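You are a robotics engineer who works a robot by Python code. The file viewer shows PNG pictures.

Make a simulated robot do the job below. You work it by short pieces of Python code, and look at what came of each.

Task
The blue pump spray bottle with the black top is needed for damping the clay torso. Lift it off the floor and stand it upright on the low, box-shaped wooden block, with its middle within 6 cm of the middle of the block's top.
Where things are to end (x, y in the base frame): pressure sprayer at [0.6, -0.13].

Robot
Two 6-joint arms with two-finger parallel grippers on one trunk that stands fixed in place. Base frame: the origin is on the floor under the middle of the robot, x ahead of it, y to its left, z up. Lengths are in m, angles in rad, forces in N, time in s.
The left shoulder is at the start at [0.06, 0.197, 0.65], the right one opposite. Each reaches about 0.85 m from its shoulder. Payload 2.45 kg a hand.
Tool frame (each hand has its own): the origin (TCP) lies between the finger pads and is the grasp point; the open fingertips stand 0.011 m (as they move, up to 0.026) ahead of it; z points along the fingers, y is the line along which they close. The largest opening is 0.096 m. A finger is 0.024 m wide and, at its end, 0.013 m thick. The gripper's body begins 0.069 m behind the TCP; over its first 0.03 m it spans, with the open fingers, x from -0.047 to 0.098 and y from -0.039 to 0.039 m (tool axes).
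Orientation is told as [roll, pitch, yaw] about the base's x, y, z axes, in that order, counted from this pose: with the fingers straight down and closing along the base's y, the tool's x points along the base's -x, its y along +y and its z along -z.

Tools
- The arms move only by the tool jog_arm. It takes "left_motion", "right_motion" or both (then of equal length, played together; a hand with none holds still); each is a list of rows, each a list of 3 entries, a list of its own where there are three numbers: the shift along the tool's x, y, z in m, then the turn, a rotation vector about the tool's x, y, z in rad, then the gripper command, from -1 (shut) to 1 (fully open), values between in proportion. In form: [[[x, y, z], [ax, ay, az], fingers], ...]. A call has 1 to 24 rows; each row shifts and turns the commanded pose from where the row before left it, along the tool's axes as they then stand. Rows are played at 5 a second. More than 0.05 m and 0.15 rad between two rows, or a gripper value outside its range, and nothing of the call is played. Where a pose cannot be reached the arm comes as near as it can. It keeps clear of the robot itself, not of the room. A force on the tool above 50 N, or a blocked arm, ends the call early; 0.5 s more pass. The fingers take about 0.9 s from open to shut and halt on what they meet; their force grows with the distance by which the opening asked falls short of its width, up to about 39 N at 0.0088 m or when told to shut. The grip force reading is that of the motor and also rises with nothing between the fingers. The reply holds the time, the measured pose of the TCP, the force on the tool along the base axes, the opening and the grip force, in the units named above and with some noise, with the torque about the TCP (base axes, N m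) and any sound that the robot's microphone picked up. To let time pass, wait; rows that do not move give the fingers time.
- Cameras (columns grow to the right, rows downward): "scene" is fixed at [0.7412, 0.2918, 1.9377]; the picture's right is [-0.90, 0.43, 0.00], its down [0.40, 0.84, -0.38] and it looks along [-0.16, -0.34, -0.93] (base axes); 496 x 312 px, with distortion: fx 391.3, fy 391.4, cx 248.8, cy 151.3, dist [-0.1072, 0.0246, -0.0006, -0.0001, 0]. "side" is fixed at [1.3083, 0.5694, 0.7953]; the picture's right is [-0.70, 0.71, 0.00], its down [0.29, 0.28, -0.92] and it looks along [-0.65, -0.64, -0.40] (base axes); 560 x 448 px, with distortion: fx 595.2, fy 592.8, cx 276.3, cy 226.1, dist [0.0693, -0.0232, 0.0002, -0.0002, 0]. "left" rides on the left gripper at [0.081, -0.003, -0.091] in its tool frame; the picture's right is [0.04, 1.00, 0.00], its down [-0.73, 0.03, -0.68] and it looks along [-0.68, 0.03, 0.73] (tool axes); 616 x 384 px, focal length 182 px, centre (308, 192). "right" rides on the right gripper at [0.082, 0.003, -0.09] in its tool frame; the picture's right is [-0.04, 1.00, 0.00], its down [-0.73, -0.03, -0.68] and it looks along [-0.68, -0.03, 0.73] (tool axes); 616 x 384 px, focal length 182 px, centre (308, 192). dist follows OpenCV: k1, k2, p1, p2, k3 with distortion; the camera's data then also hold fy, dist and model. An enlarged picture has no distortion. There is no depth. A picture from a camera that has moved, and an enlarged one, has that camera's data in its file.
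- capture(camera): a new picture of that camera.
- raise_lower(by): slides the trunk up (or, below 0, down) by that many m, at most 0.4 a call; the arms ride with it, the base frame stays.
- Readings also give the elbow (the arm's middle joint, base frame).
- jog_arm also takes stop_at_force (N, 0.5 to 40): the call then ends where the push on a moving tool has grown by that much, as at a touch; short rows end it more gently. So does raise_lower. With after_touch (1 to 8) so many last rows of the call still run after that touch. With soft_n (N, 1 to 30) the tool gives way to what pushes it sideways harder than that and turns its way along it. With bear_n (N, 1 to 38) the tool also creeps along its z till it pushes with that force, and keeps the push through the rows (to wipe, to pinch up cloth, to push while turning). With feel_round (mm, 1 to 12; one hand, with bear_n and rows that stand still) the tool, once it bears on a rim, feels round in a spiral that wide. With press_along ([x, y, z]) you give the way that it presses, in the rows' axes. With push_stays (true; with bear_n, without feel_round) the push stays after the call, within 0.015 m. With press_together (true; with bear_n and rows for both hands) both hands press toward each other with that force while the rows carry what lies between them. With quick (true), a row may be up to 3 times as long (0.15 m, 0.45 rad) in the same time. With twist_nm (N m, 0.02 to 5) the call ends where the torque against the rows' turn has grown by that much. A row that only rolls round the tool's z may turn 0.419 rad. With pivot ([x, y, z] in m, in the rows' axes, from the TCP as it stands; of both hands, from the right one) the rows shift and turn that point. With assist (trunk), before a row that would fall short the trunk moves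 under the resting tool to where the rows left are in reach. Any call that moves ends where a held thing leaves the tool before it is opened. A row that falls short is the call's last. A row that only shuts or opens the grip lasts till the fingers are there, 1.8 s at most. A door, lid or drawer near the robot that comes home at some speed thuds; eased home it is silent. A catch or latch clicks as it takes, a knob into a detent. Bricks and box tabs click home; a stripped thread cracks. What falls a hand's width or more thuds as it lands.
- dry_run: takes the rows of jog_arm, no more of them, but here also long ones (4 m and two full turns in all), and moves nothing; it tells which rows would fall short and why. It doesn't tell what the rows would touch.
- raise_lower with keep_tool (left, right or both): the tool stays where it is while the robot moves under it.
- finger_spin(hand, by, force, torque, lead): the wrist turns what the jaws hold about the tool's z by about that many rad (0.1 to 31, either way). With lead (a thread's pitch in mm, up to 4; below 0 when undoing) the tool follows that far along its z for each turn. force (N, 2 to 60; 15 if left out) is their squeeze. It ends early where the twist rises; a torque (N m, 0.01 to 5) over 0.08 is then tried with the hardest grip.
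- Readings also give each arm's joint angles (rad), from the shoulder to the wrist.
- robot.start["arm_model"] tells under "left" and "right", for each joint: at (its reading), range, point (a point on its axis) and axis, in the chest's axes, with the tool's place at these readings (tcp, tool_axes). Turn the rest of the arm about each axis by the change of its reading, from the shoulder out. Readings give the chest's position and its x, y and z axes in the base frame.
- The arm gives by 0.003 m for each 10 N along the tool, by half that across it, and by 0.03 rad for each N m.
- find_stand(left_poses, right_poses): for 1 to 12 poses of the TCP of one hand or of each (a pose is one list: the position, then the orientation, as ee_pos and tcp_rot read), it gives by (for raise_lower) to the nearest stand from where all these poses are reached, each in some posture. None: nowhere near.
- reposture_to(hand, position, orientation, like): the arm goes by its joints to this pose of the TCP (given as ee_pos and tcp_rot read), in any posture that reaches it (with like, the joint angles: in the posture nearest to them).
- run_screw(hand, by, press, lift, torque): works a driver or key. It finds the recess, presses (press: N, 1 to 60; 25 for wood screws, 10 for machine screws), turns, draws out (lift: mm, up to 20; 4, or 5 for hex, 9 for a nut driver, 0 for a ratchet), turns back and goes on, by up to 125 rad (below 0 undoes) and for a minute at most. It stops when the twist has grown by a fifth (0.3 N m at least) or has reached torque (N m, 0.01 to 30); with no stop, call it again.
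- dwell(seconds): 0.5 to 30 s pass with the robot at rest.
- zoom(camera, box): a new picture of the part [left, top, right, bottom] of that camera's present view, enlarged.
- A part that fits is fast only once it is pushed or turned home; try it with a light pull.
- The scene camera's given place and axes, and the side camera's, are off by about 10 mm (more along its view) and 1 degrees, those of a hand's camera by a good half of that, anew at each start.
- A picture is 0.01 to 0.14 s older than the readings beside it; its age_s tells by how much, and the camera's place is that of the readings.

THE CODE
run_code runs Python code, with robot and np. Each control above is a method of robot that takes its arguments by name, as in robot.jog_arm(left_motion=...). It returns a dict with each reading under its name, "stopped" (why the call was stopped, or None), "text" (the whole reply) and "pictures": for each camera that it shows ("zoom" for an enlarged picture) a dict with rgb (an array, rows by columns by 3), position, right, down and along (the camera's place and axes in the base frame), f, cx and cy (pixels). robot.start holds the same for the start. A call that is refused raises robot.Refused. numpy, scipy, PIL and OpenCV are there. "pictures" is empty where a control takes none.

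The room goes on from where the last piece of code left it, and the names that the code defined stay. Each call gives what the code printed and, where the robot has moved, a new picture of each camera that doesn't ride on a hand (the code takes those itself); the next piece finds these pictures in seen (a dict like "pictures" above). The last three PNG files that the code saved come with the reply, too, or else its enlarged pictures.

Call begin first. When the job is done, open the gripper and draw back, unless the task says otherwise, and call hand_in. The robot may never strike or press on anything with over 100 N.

Request:
begin()

```text
The code runs in /workdir/runs/start0.
time_s: 0.0
left_ee_pos: [0.542, -0.0191, 0.4726]
left_tcp_rot: [-0.001, -0.001, 0.001]
left_wrist_force: [0.5, 0.2, 2.0]
left_ft_torque: [0.0, 0.01, -0.01]
left_finger_gap: 0.0956
left_grip_force: 0.1
left_joint angles: [-0.428, 1.016, 0.0, 1.34, -0.386, 0.97, 0.677]
left_elbow: [0.3359, 0.1276, 0.8307]
right_ee_pos: [0.3775, -0.4681, 0.5505]
right_tcp_rot: [-0.001, 0.001, 0.001]
right_wrist_force: [-0.4, -0.3, 0.7]
right_ft_torque: [-0.02, -0.01, 0.02]
right_finger_gap: 0.0958
right_grip_force: 0.0
right_joint angles: [0.59, 0.244, 0.0, 1.834, -0.374, 0.899, -0.38]
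right_elbow: [0.159, -0.3652, 0.9239]
trunk travel left (down, up): [-0.125, 0.465]
chest position: [-0.0004, -0.0012, 0.6486]
chest axes: [[1.0, 0.0004, -0.0006], [-0.0004, 1.0, 0.0], [0.0006, 0.0, 1.0]]
at 0 s; pictures: scene, side
```

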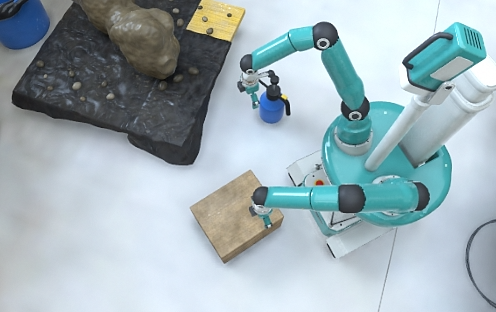

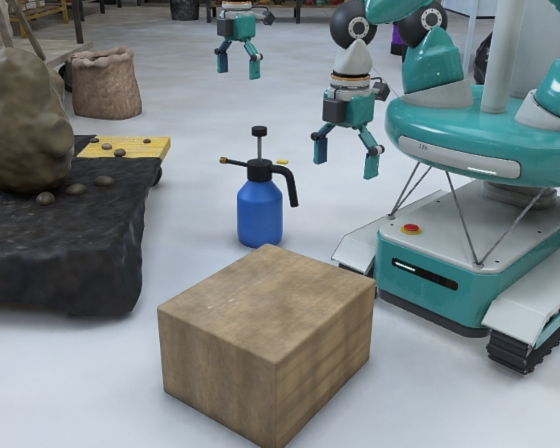

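```python
import numpy as np, cv2
from PIL import Image
print(robot.start.keys())
print(robot.start['arm_model'])
for k,v in robot.start['pictures'].items(): print(k,{a:b for a,b in v.items() if a!='rgb'})
z1=robot.zoom(camera='side',box=[200,110,320,260])
z2=robot.zoom(camera='scene',box=[230,55,320,135])
r=robot.capture(camera='right')
l=robot.capture(camera='left')
print(r['text'])
Image.fromarray(z1['pictures']['zoom']['rgb']).save('z1.png')
Image.fromarray(z2['pictures']['zoom']['rgb']).save('z2.png')
Image.fromarray(np.vstack([r['pictures']['right']['rgb'],l['pictures']['left']['rgb']])).save('h.png')
for z in (z1,z2): print({a:b for a,b in z['pictures']['zoom'].items() if a!='rgb'}, z['pictures']['zoom']['rgb'].shape)
```

```text
dict_keys(['stopped', 'text', 'time_s', 'left_ee_pos', 'left_tcp_rot', 'left_wrist_force', 'left_ft_torque', 'left_finger_gap', 'left_grip_force', 'left_joint angles', 'left_elbow', 'right_ee_pos', 'right_tcp_rot', 'right_wrist_force', 'right_ft_torque', 'right_finger_gap', 'right_grip_force', 'right_joint angles', 'right_elbow', 'trunk travel left (down, up)', 'chest position', 'chest axes', 'pictures', 'arm_model'])
{'left': {'at': [-0.42708, 1.01543, 0.0, 1.34006, -0.38642, 0.97075, 0.67666], 'range': [[-2.25147, 2.25147], [-1.46608, 2.05949], [0.0, 0.0], [0.03491, 2.56563], [-2.86234, 2.86234], [-2.00713, 2.00713], [-3.00197, 3.00197]], 'point': [[0.0597, 0.143, -0.147], [0.0596, 0.1972, 0.0015], [0.1372, 0.1822, 0.0634], [0.3355, 0.1295, 0.1822], [0.4171, 0.0811, 0.158], [0.542, -0.0193, 0.0489], [0.5421, -0.0194, -0.0211]], 'axis': [[-0.0006, 0.3429, 0.9394], [0.4144, 0.855, -0.3119], [0.0, 0.0, 0.0], [0.4144, 0.855, -0.3119], [-0.6444, 0.5176, 0.5629], [0.6261, 0.7798, -0.0004], [-0.0014, 0.0016, 1.0]], 'slides': [False, False, False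, False, False, False, False], 'tcp': [0.5424, -0.0197, -0.1727], 'tool_axes': [[-1.0, -0.0002, -0.0014], [-0.0002, 1.0, -0.0016], [0.0014, -0.0016, -1.0]]}, 'right': {'at': [0.58957, 0.244, 0.0, 1.83434, -0.37298, 0.89797, -0.38013], 'range': [[-2.25147, 2.25147], [-1.46608, 2.05949], [0.0, 0.0], [0.03491, 2.56563], [-2.86234, 2.86234], [-2.00713, 2.00713], [-3.00197, 3.00197]], 'point': [[0.0597, -0.1429, -0.147], [0.0596, -0.1972, 0.0015], [0.0797, -0.2433, 0.0885], [0.1553, -0.3658, 0.2768], [0.2359, -0.4119, 0.2458], [0.3769, -0.4682, 0.125], [0.3769, -0.4682, 0.055]], 'axis': [[0.0006, 0.3429, -0.9394], [0.5559, 0.7808, 0.2853], [0.0, 0.0, 0.0], [0.5559, 0.7808, 0.2853], [0.7268, -0.2899, -0.6227], [0.3707, 0.9288, 0.0002], [0.0007, 0.0, -1.0]], 'slides': [False, False, False, False, False, False, False], 'tcp': [0.377, -0.4682, -0.0966], 'tool_axes': [[-1.0, -0.0005, -0.0007], [-0.0005, 1.0, 0.0], [0.0007, 0.0, -1.0]]}}
scene {'position': array([0.7412, 0.2918, 1.9377]), 'right': array([-0.9023,  0.4311,  0.    ]), 'down': array([ 0.3995,  0.8363, -0.3755]), 'along': array([-0.1619, -0.3388, -0.9268]), 'f': 391.3, 'cx': 248.8, 'cy': 151.3, 'fy': 391.4, 'dist': array([-1.072e-01,  2.460e-02, -6.000e-04, -1.000e-04,  0.000e+00]), 'model': 'radial', 'age_s': 0.1}
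right {'position': array([ 0.2975, -0.4651,  0.6403]), 'right': array([ 0.0371,  0.9993, -0.0012]), 'down': array([ 0.7341, -0.0264,  0.6785]), 'along': array([ 0.678 , -0.0261, -0.7346]), 'f': 181.6, 'cx': 308.0, 'cy': 192.0, 'age_s': 0.018}
left {'position': array([ 0.4623, -0.023 ,  0.5646]), 'right': array([-0.0393,  0.9993, -0.001 ]), 'down': array([0.7338, 0.0297, 0.6787]), 'along': array([ 0.6782,  0.026 , -0.7344]), 'f': 181.6, 'cx': 308.0, 'cy': 192.0, 'age_s': 0.032}
side {'position': array([1.3083, 0.5694, 0.7953]), 'right': array([-0.6996,  0.7146,  0.    ]), 'down': array([ 0.2883,  0.2822, -0.915 ]), 'along': array([-0.6538, -0.6401, -0.4034]), 'f': 595.2, 'cx': 276.3, 'cy': 226.1, 'fy': 592.8, 'dist': array([ 0.0693, -0.0232,  0.0002, -0.0002,  0.    ]), 'model': 'radial', 'age_s': 0.074}
taken
{'position': array([1.3083, 0.5694, 0.7953]), 'right': array([-0.6996,  0.7146,  0.    ]), 'down': array([ 0.2883,  0.2822, -0.915 ]), 'along': array([-0.6538, -0.6401, -0.4034]), 'f': 1763.9, 'cx': 328.1, 'cy': 344.5, 'age_s': 0.074} (445, 560, 3)
{'position': array([0.7412, 0.2918, 1.9377]), 'right': array([-0.9023,  0.4311,  0.    ]), 'down': array([ 0.3995,  0.8363, -0.3755]), 'along': array([-0.1619, -0.3388, -0.9268]), 'f': 1507.3, 'cx': 145.8, 'cy': 374.1, 'age_s': 0.1} (312, 496, 3)
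at 0 s; pictures: z1.png, z2.png, h.png
```

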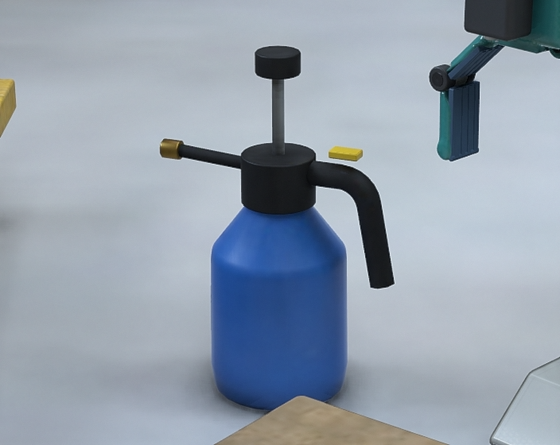

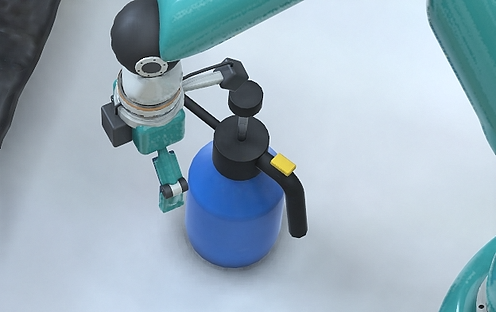

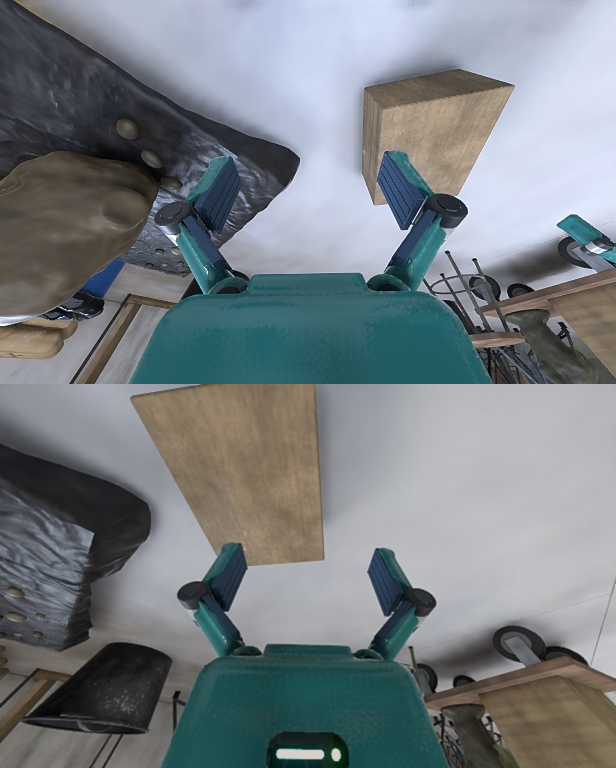

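```python
def ray(p,u,v):
    if 'dist' in p and p['dist'] is not None:
        K=np.array([[p['f'],0,p['cx']],[0,p.get('fy',p['f']),p['cy']],[0,0,1]])
        x,y=cv2.undistortPoints(np.array([[[u,v]]],float),K,np.array(p['dist'],float))[0,0]
    else:
        x=(u-p['cx'])/p['f']; y=(v-p['cy'])/p.get('fy',p['f'])
    d=np.array(p['along'])+x*np.array(p['right'])+y*np.array(p['down'])
    return np.array(p['position']), d/np.linalg.norm(d)
def proj(p,X):
    d=np.array(X)-p['position']; c=np.array([d@p['right'],d@p['down'],d@p['along']])
    if 'dist' in p:
        K=np.array([[p['f'],0,p['cx']],[0,p.get('fy',p['f']),p['cy']],[0,0,1]])
        return cv2.projectPoints(c[None],np.zeros(3),np.zeros(3),K,np.array(p['dist'],float))[0][0,0]
    return np.array([p['cx']+p['f']*c[0]/c[2],p['cy']+p['f']*c[1]/c[2]])
def tri(*rs):
    A=np.zeros((3,3));b=np.zeros(3)
    for o,d in rs:
        M=np.eye(3)-np.outer(d,d);A+=M;b+=M@o
    X=np.linalg.solve(A,b)
    return X.round(4),[round(float(np.linalg.norm(np.cross(X-o,d))),4) for o,d in rs]
def onz(r,z):
    o,d=r; return (o+d*(z-o[2])/d[2]).round(4)
Z1=z1['pictures']['zoom'];Z2=z2['pictures']['zoom']
for n,a,b in [('knob top',(278,52),(245,93)),('head top',(278,153),(242,137)),('trigger',(346,151),(283,163)),('handle end',(382,285),(298,233))]:
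    print(n,tri(ray(Z1,*a),ray(Z2,*b)))
S=robot.start['pictures']['scene'];D=robot.start['pictures']['side']
for n,a,b in [('c1',(190,207),(157,307)),('c2',(250,170),(269,243)),('c3',(284,218),(376,280)),('c4',(224,263),(277,365))]:
    print(n,tri(ray(S,*a),ray(D,*b)))
print(onz(ray(Z1,280,385),0), onz(ray(Z2,233,232),0))
z3=robot.zoom(camera='side',box=[140,220,400,448])
z4=robot.zoom(camera='scene',box=[170,160,320,280])
```

```text
knob top (array([ 0.2124, -0.5562,  0.3915]), [0.0079, 0.0079])
head top (array([ 0.2135, -0.5536,  0.2966]), [0.01, 0.01])
trigger (array([ 0.1868, -0.4932,  0.306 ]), [0.009, 0.009])
handle end (array([ 0.1763, -0.4529,  0.1823]), [0.0114, 0.0114])
c1 (array([ 0.8026, -0.2069,  0.2391]), [0.009, 0.009])
c2 (array([ 0.4849, -0.2481,  0.2426]), [0.0077, 0.0077])
c3 (array([0.4475, 0.0121, 0.2369]), [0.0126, 0.0126])
c4 (array([0.7714, 0.0716, 0.2422]), [0.0191, 0.0191])
[ 0.1313 -0.6545  0.    ] [ 0.1939 -0.5618  0.    ]
at 0 s; pictures: 006_zoom.png, 007_zoom.png
```

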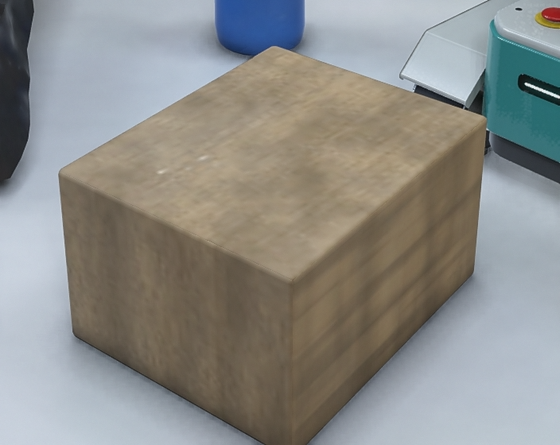

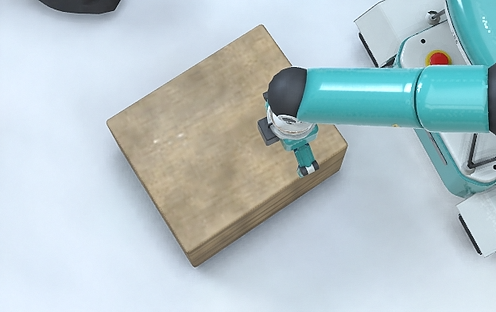

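```python
from scipy.spatial.transform import Rotation as Rot
R0=np.diag([-1.,1,-1])
def Rof(rpy): return Rot.from_euler('xyz',rpy).as_matrix()@R0
def rpyof(R): return Rot.from_matrix(R@R0.T).as_euler('xyz')
state=dict(robot.start)
grip={'left':1.,'right':1.}
def upd(r):
    for k,v in r.items():
        if k not in('pictures',): state[k]=v
    return r
def pose(h): return np.array(state[h+'_ee_pos'],float),Rof(state[h+'_tcp_rot'])
def mkrows(p0,Ra,p1,Rb,g,ds=0.03,da=0.1,n=None):
    rv=Rot.from_matrix(Ra.T@Rb).as_rotvec()
    if n is None: n=max(1,int(np.ceil(max(np.linalg.norm(p1-p0)/ds,np.linalg.norm(rv)/da))))
    rows=[];R=Ra.copy()
    for i in range(n):
        rows.append([(R.T@(p1-p0)/n).tolist(),(rv/n).tolist(),float(g)])
        R=R@Rot.from_rotvec(rv/n).as_matrix()
    return rows
def show(h):
    print(h,'t',state['time_s'],'pos',state[h+'_ee_pos'],'rot',state[h+'_tcp_rot'],'F',state[h+'_wrist_force'],'T',state[h+'_ft_torque'],'gap',state[h+'_finger_gap'],'gf',state[h+'_grip_force'],'q',state[h+'_joint angles'],'elbow',state[h+'_elbow'],'stopped',state['stopped'])
def move(h,p1,Rb=None,ds=0.03,da=0.1,**kw):
    p0,Ra=pose(h)
    if Rb is None: Rb=Ra
    rows=mkrows(p0,Ra,np.array(p1,float),Rb,grip[h],ds,da)
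    for i in range(0,len(rows),24):
        r=upd(robot.jog_arm(**{h+'_motion':rows[i:i+24]},**kw))
        if r['stopped']: print(r['text']);break
    show(h);return r
def dry(h,p1,Rb=None,n=8):
    p0,Ra=pose(h)
    if Rb is None: Rb=Ra
    r=robot.dry_run(**{h+'_motion':mkrows(p0,Ra,np.array(p1,float),Rb,grip[h],n=n)});print(r['text']);return r
dry('left',[0.50,0.25,0.55],Rof([0,0,-0.9]))
dry('right',[0.36,-0.50,0.55],Rof([0,0,-2.3]))
dry('right',[0.22,-0.45,0.55],Rof([0,0,-1.5]))
```

```text
every row is in reach
every row is in reach
every row is in reach
at 0 s; pictures: scene, side
```

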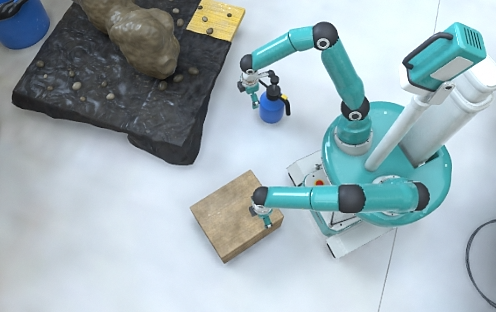

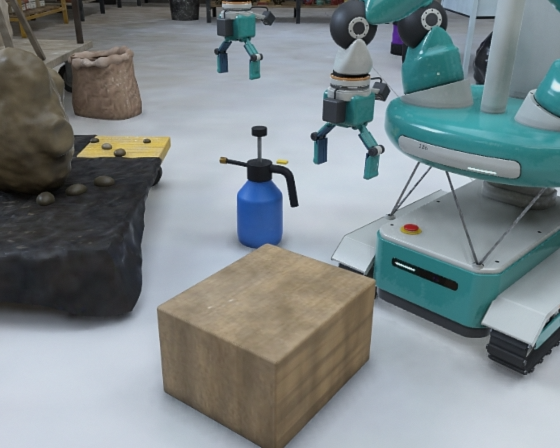

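```python
L0=l['pictures']['left'];Rr0=r['pictures']['right']
move('left',[0.50,0.22,0.56],Rof([0,0,-1.2]),ds=0.04,da=0.12)
move('right',[0.35,-0.49,0.55],Rof([0,0,-2.6]),ds=0.04,da=0.13)
L1=robot.capture(camera='left')['pictures']['left'];R1=robot.capture(camera='right')['pictures']['right']
Image.fromarray(np.vstack([R1['rgb'],L1['rgb']])).save('h.png')
def zoomat(cam,P,X,w,name):
    u,v=proj(P,X);H,W=P['rgb'].shape[:2];h=w*H/W
    b=[int(max(0,u-w/2)),int(max(0,v-h/2)),int(min(W,u+w/2)),int(min(H,v+h/2))]
    z=robot.zoom(camera=cam,box=b)['pictures']['zoom'];Image.fromarray(z['rgb']).save(name);return z
R1z=zoomat('right',R1,[0.21,-0.555,0.26],170,'z1.png')
```

```text
left t 3.4 pos [0.502, 0.2189, 0.5636] rot [-0.008, 0.0, -1.2] F [-0.3, 0.2, 0.0] T [0.01, 0.0, 0.03] gap 0.0956 gf 0.0 q [-0.058, 0.506, 0.0, 1.7, -0.415, 1.005, -0.906] elbow [0.2528, 0.2772, 0.9123] stopped None
right t 8.5 pos [0.3498, -0.4891, 0.5509] rot [-0.002, -0.001, -2.601] F [-0.7, -0.4, -0.2] T [-0.02, 0.01, 0.0] gap 0.0958 gf 0.0 q [0.677, 0.206, 0.0, 1.857, -0.353, 0.885, 2.124] elbow [0.1395, -0.3672, 0.9279] stopped None
at 9 s; pictures: scene, side, h.png, z1.png
```

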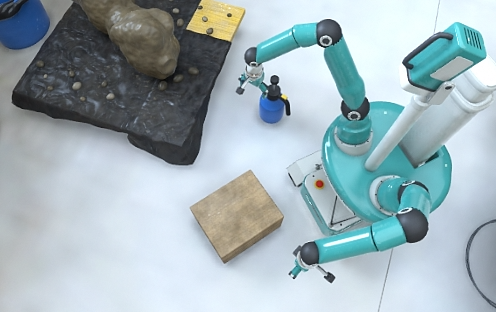

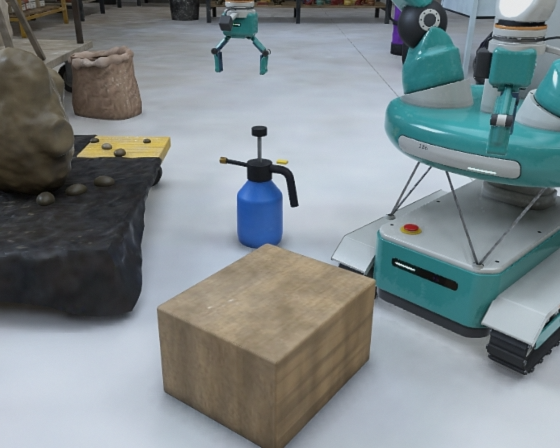

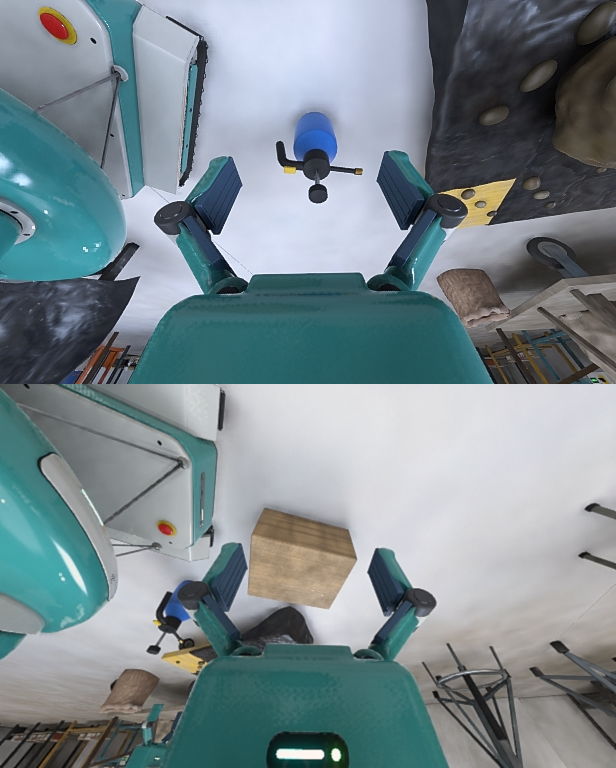

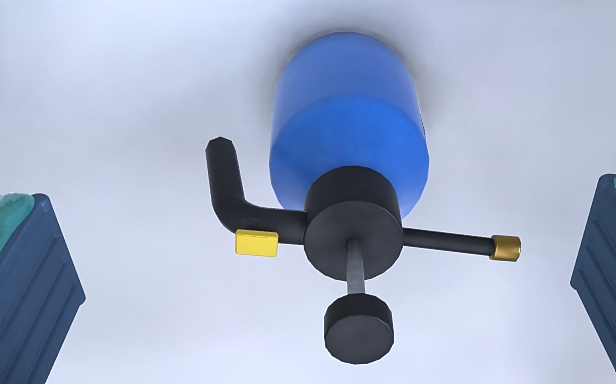

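```python
L1z=zoomat('left',L1,[0.6,-0.13,0.2],220,'zl.png')
move('right',[0.22,-0.44,0.52],Rof([0,0,-1.6]),ds=0.04,da=0.13)
R2=robot.capture(camera='right')['pictures']['right']
R2z=zoomat('right',R2,[0.21,-0.555,0.26],190,'z1.png')
move('right',[0.10,-0.58,0.52],Rof([0,0,0.2]),ds=0.04,da=0.13)
R3=robot.capture(camera='right')['pictures']['right']
R3z=zoomat('right',R3,[0.21,-0.555,0.26],190,'z2.png')
```

```text
right t 10.6 pos [0.2199, -0.4409, 0.5207] rot [0.008, 0.001, -1.596] F [0.9, -0.3, 0.6] T [0.02, 0.01, 0.02] gap 0.0958 gf 0.1 q [0.897, -0.056, 0.0, 2.363, -0.38, 0.586, 0.99] elbow [0.0717, -0.3241, 0.9587] stopped None
right t 13.9 pos [0.0993, -0.5775, 0.5186] rot [0.002, 0.004, 0.198] F [-0.2, -0.1, -0.1] T [-0.01, -0.02, -0.03] gap 0.0958 gf 0.0 q [1.45, 0.089, 0.0, 2.009, -0.068, 0.7, -1.604] elbow [0.0709, -0.3708, 0.9382] stopped None
at 14 s; pictures: scene, side, zl.png, z1.png, z2.png
```

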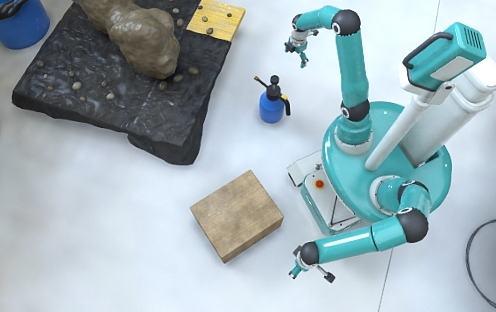

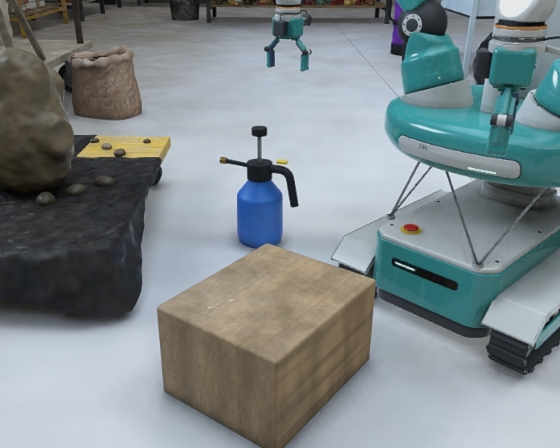

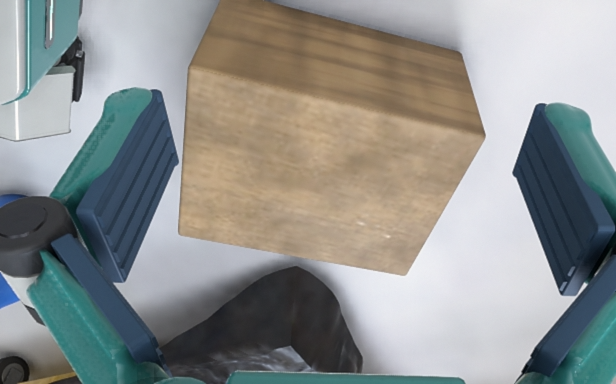

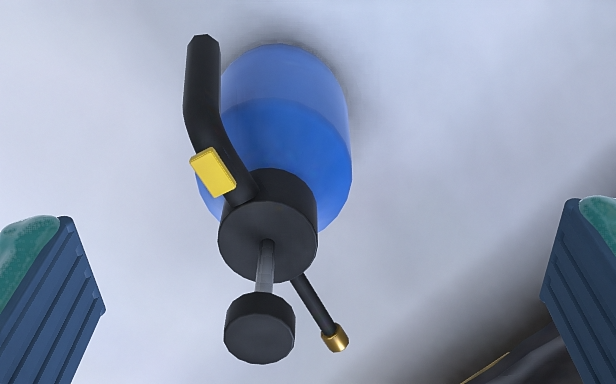

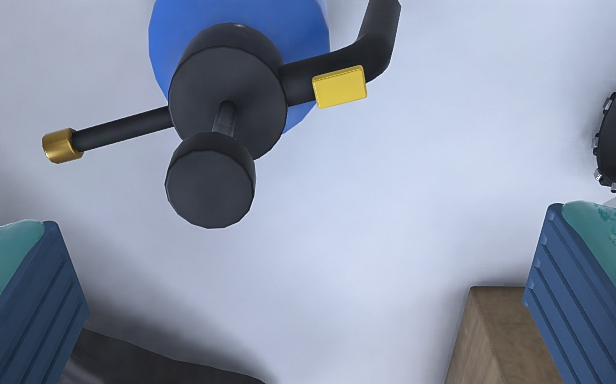

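```python
pts={'knob top':[(359,339),(259,338),(210,189)],'head top':[(354,242),(267,243),(227,106)],'trigger':[(257,244),(212,174),(340,88)],'nozzle':[(507,249),(335,338),(62,146)]}
for n,p in pts.items():
    rs=[ray(P,*q) for P,q in zip((R1z,R2z,R3z),p)]
    print(n,tri(*rs),tri(rs[0],rs[1])[0],tri(rs[0],rs[2])[0],tri(rs[1],rs[2])[0])
print('handle end',tri(ray(R1z,221,146),ray(R2z,204,44)))
for P in (R1z,R2z,R3z): print({a:b for a,b in P.items() if a!='rgb'})
for z in (0.2,0.22,0.24):
    c=np.array([onz(ray(L1z,*q),z) for q in [(190,67),(486,135),(407,275),(179,235)]]);print(c,c.mean(0))
Z5=robot.zoom(camera='side',box=[205,115,315,255])['pictures']['zoom']
Z6=robot.zoom(camera='scene',box=[235,65,315,130])['pictures']['zoom']
```

```text
knob top (array([ 0.1736, -0.6131,  0.3368]), [0.0015, 0.0008, 0.0015]) [ 0.1747 -0.6106  0.3391] [ 0.1731 -0.6132  0.3372] [ 0.1744 -0.6144  0.3354]
head top (array([ 0.1729, -0.6141,  0.2291]), [0.0015, 0.0009, 0.0017]) [ 0.1738 -0.6116  0.2321] [ 0.1726 -0.6143  0.2299] [ 0.1737 -0.6155  0.2268]
trigger (array([ 0.1453, -0.5461,  0.2436]), [0.0012, 0.0005, 0.0016]) [ 0.1455 -0.5448  0.2449] [ 0.1453 -0.5463  0.244 ] [ 0.1456 -0.5468  0.2424]
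nozzle (array([ 0.2207, -0.725 ,  0.2227]), [0.0012, 0.0013, 0.0015]) [ 0.2212 -0.7221  0.2252] [ 0.2201 -0.7251  0.2237] [ 0.2219 -0.727   0.2201]
handle end (array([ 0.1283, -0.5051,  0.101 ]), [0.0009, 0.0009])
{'position': array([ 0.4218, -0.4497,  0.6403]), 'right': array([ 4.783e-01, -8.781e-01, -7.000e-04]), 'down': array([-0.6434, -0.3509,  0.6804]), 'along': array([-0.5977, -0.325 , -0.7328]), 'f': 657.7, 'cx': 322.5, 'cy': 322.4, 'age_s': 0.028}
{'position': array([ 0.2252, -0.3589,  0.6097]), 'right': array([ 0.9979, -0.0635,  0.0098]), 'down': array([-0.0533, -0.7341,  0.6769]), 'along': array([-0.0358, -0.6761, -0.7359]), 'f': 588.6, 'cx': 317.7, 'cy': 331.4, 'age_s': 0.036}
{'position': array([ 0.0205, -0.5917,  0.6089]), 'right': array([-0.1558,  0.9878,  0.0015]), 'down': array([0.7272, 0.1137, 0.677 ]), 'along': array([ 0.6685,  0.1066, -0.7361]), 'f': 585.9, 'cx': 301.5, 'cy': 335.6, 'age_s': 0.04}
[[ 0.4272 -0.0109  0.2   ]
 [ 0.7486  0.0372  0.2   ]
 [ 0.7891 -0.2256  0.2   ]
 [ 0.4664 -0.273   0.2   ]] [ 0.607825 -0.118075  0.2     ]
[[ 0.4291  0.0026  0.22  ]
 [ 0.7364  0.0486  0.22  ]
 [ 0.7751 -0.2027  0.22  ]
 [ 0.4666 -0.248   0.22  ]] [ 0.6018   -0.099875  0.22    ]
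[[ 0.4311  0.0161  0.24  ]
 [ 0.7242  0.0599  0.24  ]
 [ 0.7611 -0.1798  0.24  ]
 [ 0.4668 -0.223   0.24  ]] [ 0.5958 -0.0817  0.24  ]
at 14 s; pictures: 026_zoom.png, 027_zoom.png
```

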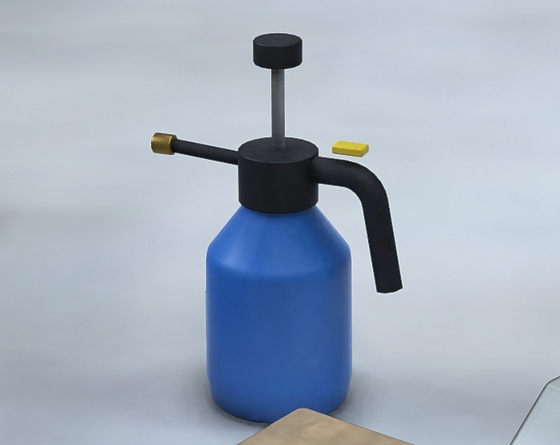

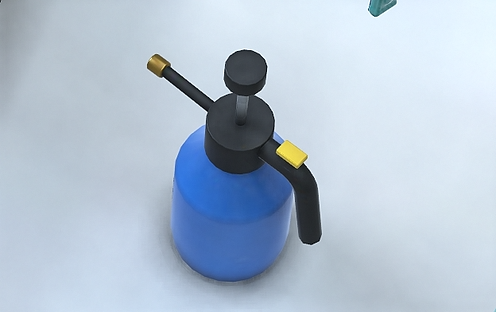

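```python
show('right');show('left')
Z7=robot.zoom(camera='side',box=[245,10,335,82])['pictures']['zoom']
Z8=robot.zoom(camera='scene',box=[170,160,340,295])['pictures']['zoom']
R3b=robot.zoom(camera='right',box=[140,0,480,240])['pictures']['zoom']
pR,RR=pose('right')
print([proj(Z7,pR+RR@np.array([0,s*0.054,0.011])) for s in (-1,1)])
pL,RL=pose('left')
print([proj(Z8,pL+RL@np.array([0,s*0.054,0.011])) for s in (-1,1)])
for s in(-1,1):
  for x in (-.012,.012): print(proj(R3b,pR+RR@np.array([x,s*0.048,0.011])))
```

```text
right t 13.9 pos [0.0993, -0.5775, 0.5186] rot [0.002, 0.004, 0.198] F [-0.2, -0.1, -0.1] T [-0.01, -0.02, -0.03] gap 0.0958 gf 0.0 q [1.45, 0.089, 0.0, 2.009, -0.068, 0.7, -1.604] elbow [0.0709, -0.3708, 0.9382] stopped None
left t 13.9 pos [0.5019, 0.219, 0.5636] rot [-0.008, 0.0, -1.2] F [0.7, 0.2, -0.1] T [-0.01, -0.02, -0.03] gap 0.0956 gf 0.0 q [-0.058, 0.506, 0.0, 1.7, -0.415, 1.005, -0.906] elbow [0.2528, 0.2772, 0.9123] stopped None
[array([152.23792648, 406.57269919]), array([359.62366718, 429.5008645 ])]
[array([377.24773047, 192.39964148]), array([331.33652279, 245.5320042 ])]
[208.46941215 308.34846813]
[193.21398309 266.6131165 ]
[412.14614016 302.15497242]
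[424.3979635  258.61637357]
at 14 s; pictures: 028_zoom.png, 029_zoom.png, 030_zoom.png
```

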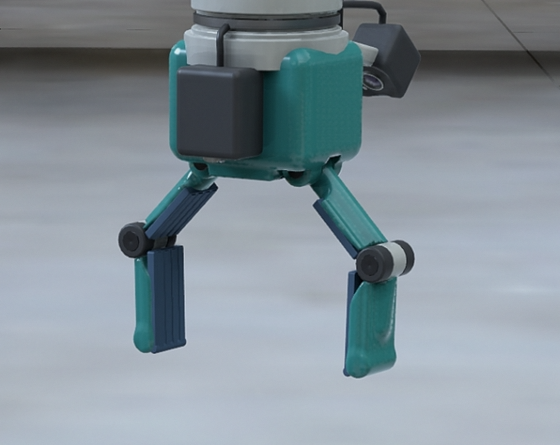

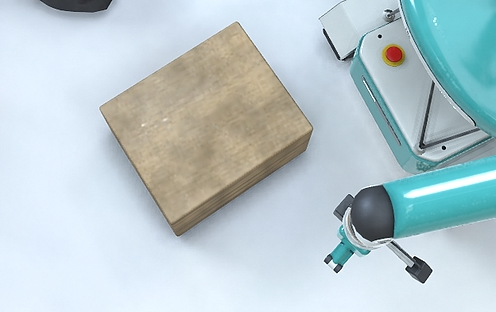

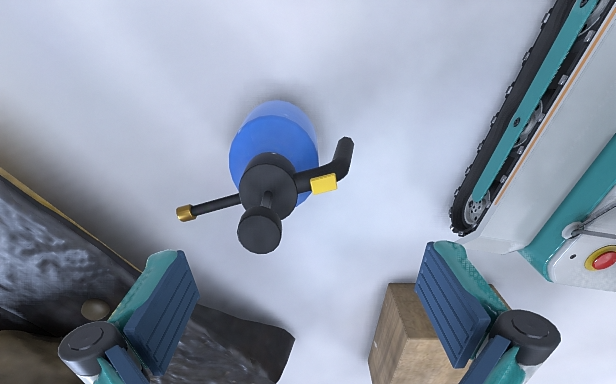

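```python
from scipy.optimize import least_squares
Z3=z3['pictures']['zoom']
obs=[]
def add(cam,P,d):
    for k,uv in d.items(): obs.append((cam,P,k,np.array(uv,float)))
for n,p in pts.items():
    for P,q in zip((R1z,R2z,R3z),p): add('right',P,{n:q})
add('right',R1z,{'hend':(221,146)});add('right',R2z,{'hend':(204,44)})
add('right',R3b,{'hend':(346,143),'knob top':(259,233),'trigger':(323,183),'nozzle':(184,213),'c2':(389,283),'c1':(404,340)})
add('side',Z5,{'knob top':(278,39),'head top':(278,149),'trigger':(350,146),'nozzle':(163,144),'hend':(389,289)})
add('scene',Z6,{'knob top':(245,68),'head top':(241,120),'trigger':(292,152),'nozzle':(157,65),'hend':(311,237)})
add('side',Z3,{'c1':(59,171),'c2':(275,45),'c3':(487,116),'c4':(291,281),'b1':(72,336),'b3':(474,274)})
add('scene',Z8,{'c1':(99,107),'c2':(237,21),'c3':(313,128),'c4':(171,224),'b4':(178,237),'b3':(306,150)})
add('left',L1z,{'c3':(190,67),'c4':(486,135),'c1':(407,275),'c2':(179,235),'b4':(462,51)})
add('left',L0,{'c2':(131,397-384),'c4':(324,559-384)})
add('right',Rr0,{'c2':(380,107),'c3':(515,85),'b2':(364,87),'b3':(460,69),'b1':(373,205)})
fixed={'fa':pR+RR@np.array([0,-0.053,0.011]),'fb':pR+RR@np.array([0,0.053,0.011])}
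add('side',Z7,{'fa':(160,349),'fb':(370,373)})
names=['knob top','head top','trigger','nozzle','hend']
cams=['side','scene','left','right']
def corr(P,e):
    Q=dict(P);B=np.array([P['right'],P['down'],P['along']]).T
    Q['position']=P['position']+B@e[:3];B2=B@Rot.from_rotvec(e[3:]).as_matrix()
    Q['right'],Q['down'],Q['along']=B2.T;return Q
def unpack(x):
    E={c:x[6*i:6*i+6] for i,c in enumerate(cams)}
    X={n:x[24+3*i:27+3*i] for i,n in enumerate(names)}
    cx,cy,a,lx,ly,h=x[39:45]
    for i,(sx,sy) in enumerate([(1,-1),(-1,-1),(-1,1),(1,1)]):
        xy=np.array([cx,cy])+np.array([[np.cos(a),-np.sin(a)],[np.sin(a),np.cos(a)]])@np.array([sx*lx/2,sy*ly/2])
        X['c%d'%(i+1)]=np.r_[xy,h];X['b%d'%(i+1)]=np.r_[xy,0.002]
    X.update(fixed);return E,X
def res(x):
    E,X=unpack(x);o=[]
    for c,P,k,uv in obs:
        s=max(1.5,P['f']*(0.003 if c in('left','right') else 0.001))
        o+=list((proj(corr(P,E[c]),X[k])-uv)/s)
    for c in cams:
        f=1 if c in('side','scene') else .55
        o+=list(E[c][:3]/(np.array([.008,.008,.015])*f))+list(E[c][3:]/(0.015*f))
    o+=list((X['knob top']-X['head top'])[:2]/0.001)
    return np.array(o)
x0=np.r_[np.zeros(24),[.17,-.61,.34,.17,-.61,.23,.145,-.546,.24,.22,-.72,.22,.13,-.5,.1],[.6,-.13,.15,.33,.27,.2]]
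sol=least_squares(res,x0,loss='soft_l1')
E,X=unpack(sol.x)
for c in cams: print(c,E[c].round(4))
for n in names: print(n,X[n].round(4))
print(sol.x[39:].round(4))
rr=res(sol.x)
for i,(c,P,k,uv) in enumerate(obs):
    if np.abs(rr[2*i:2*i+2]).max()>1.5: print(c,k,rr[2*i:2*i+2].round(1))
for s in(-1,1):
  for x in (-.012,.012): print(proj(corr(R3b,E['right']),pR+RR@np.array([x,s*0.048,0.011])))
```

```text
side [ 0.0025  0.0037  0.0036 -0.0117 -0.0025 -0.0063]
scene [ 0.0014  0.     -0.0054  0.0193 -0.0029  0.0006]
left [-0.0021  0.0053 -0.0096 -0.0032 -0.0092  0.0017]
right [ 0.0007  0.0059  0.0019 -0.0083  0.0011 -0.0002]
knob top [ 0.1753 -0.6116  0.3512]
head top [ 0.1752 -0.6118  0.2499]
trigger [ 0.1485 -0.5471  0.2623]
nozzle [ 0.2215 -0.719   0.2421]
hend [ 0.133  -0.509   0.1295]
[ 0.6044 -0.1339  0.1418  0.3362  0.2749  0.1967]
right hend [-0.4  1.7]
right c2 [13.2 35.2]
right c1 [-16.6  47.6]
right c2 [2.1 0.6]
right b1 [ -7.4 -22.3]
[205.25557628 293.44854527]
[189.22536603 249.25608871]
[411.82806158 286.96612155]
[424.43899597 240.86600918]
at 14 s; pictures: none, as the robot has not moved
```

```python
obs=[o for o in obs if not((o[1] is R3b and o[2] in('c1','c2')) or (o[1] is Rr0 and o[2]=='b1'))]
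sol=least_squares(res,sol.x,loss='soft_l1');E,X=unpack(sol.x)
for c in cams: print(c,E[c].round(4))
for n in names: print(n,X[n].round(4))
print(sol.x[39:].round(4))
C=X['head top'][:2].copy();w=X['nozzle'][:2]-X['hend'][:2];w/=np.linalg.norm(w);print('wand az',np.degrees(np.arctan2(w[1],w[0])))
W3=np.r_[w,0];N3=np.array([-w[1],w[0],0])
def onplane(P,u,v):
    o,d=ray(P,u,v);t=((np.r_[C,0]-o)@N3)/(d@N3);p=o+t*d;return round((p[:2]-C)@w,4),round(p[2],4)
Q5=corr(Z5,E['side'])
for n,uv in {'wand root':(238,157),'wand tip':(175,147),'handle root':(315,170),'bend':(362,178),'bend2':(374,200),'hend':(389,289),'trig a':(333,146),'trig b':(367,149),'head bot ctr':(278,201),'knob bot':(278,62),'shoulder':(279,255),'bottom':(280,393)}.items(): print(n,onplane(Q5,*uv))
dist=(X['head top']-Q5['position'])@Q5['along'];s=dist/Q5['f'];print('mm/px',s*1000,'head d',81*s,'knob d',49*s,'body',146*s*1.02,'wand',15*s,'handle',26*s)
def circ(c,r,z): 
    t=np.linspace(0,2*np.pi,60);return np.c_[c[0]+r*np.cos(t),c[1]+r*np.sin(t),np.full(60,z)]
def overlay(P,e,curves,name,sc=2):
    Q=corr(P,e);im=cv2.resize(P['rgb'],None,fx=sc,fy=sc,interpolation=cv2.INTER_CUBIC)
    for cu in curves:
        uv=np.array([proj(Q,p) for p in cu])*sc
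        cv2.polylines(im,[uv.round().astype(np.int32)],False,(255,0,0),1)
    Image.fromarray(im).save(name)
ht=X['head top'][2]
model=lambda C,dz=0:[circ(C,.0375,ht+dz),circ(C,.0375,ht-.053+dz),circ(C,.0225,X['knob top'][2]+dz),circ(C,.068,0.14+dz),circ(C,.064,0.003+dz)]
overlay(Z5,E['side'],model(C),'a.png');overlay(R1z,E['right'],model(C),'b.png');overlay(R2z,E['right'],model(C),'c.png')
```

```text
side [ 0.0016  0.0012  0.0033 -0.0132 -0.0022 -0.0059]
scene [ 0.0011 -0.0008 -0.0033  0.0189 -0.003   0.001 ]
left [-0.002   0.0064 -0.0103 -0.0031 -0.0095  0.0022]
right [ 0.      0.0077  0.0055 -0.0021  0.0035 -0.0017]
knob top [ 0.1762 -0.6111  0.3514]
head top [ 0.176  -0.6114  0.25  ]
trigger [ 0.1492 -0.5473  0.2625]
nozzle [ 0.2222 -0.7179  0.2419]
hend [ 0.1335 -0.5093  0.1291]
[ 0.6047 -0.1344  0.1406  0.3362  0.2749  0.1977]
wand az -66.96037775481555
wand root (np.float64(0.04), np.float64(0.2373))
wand tip (np.float64(0.1038), np.float64(0.2388))
handle root (np.float64(-0.0361), np.float64(0.2348))
bend (np.float64(-0.0815), np.float64(0.2332))
bend2 (np.float64(-0.0932), np.float64(0.2139))
hend (np.float64(-0.1091), np.float64(0.13))
trig a (np.float64(-0.0534), np.float64(0.2596))
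trig b (np.float64(-0.0859), np.float64(0.2609))
head bot ctr (np.float64(0.0005), np.float64(0.2001))
knob bot (np.float64(-0.0006), np.float64(0.331))
shoulder (np.float64(-0.0001), np.float64(0.147))
bottom (np.float64(-0.0001), np.float64(0.0048))
mm/px 0.9054184016289034 head d 0.07333889053194118 knob d 0.04436550167981627 body 0.1348349083705763 wand 0.01358127602443355 handle 0.023540878442351486
at 14 s; pictures: a.png, b.png, c.png
```

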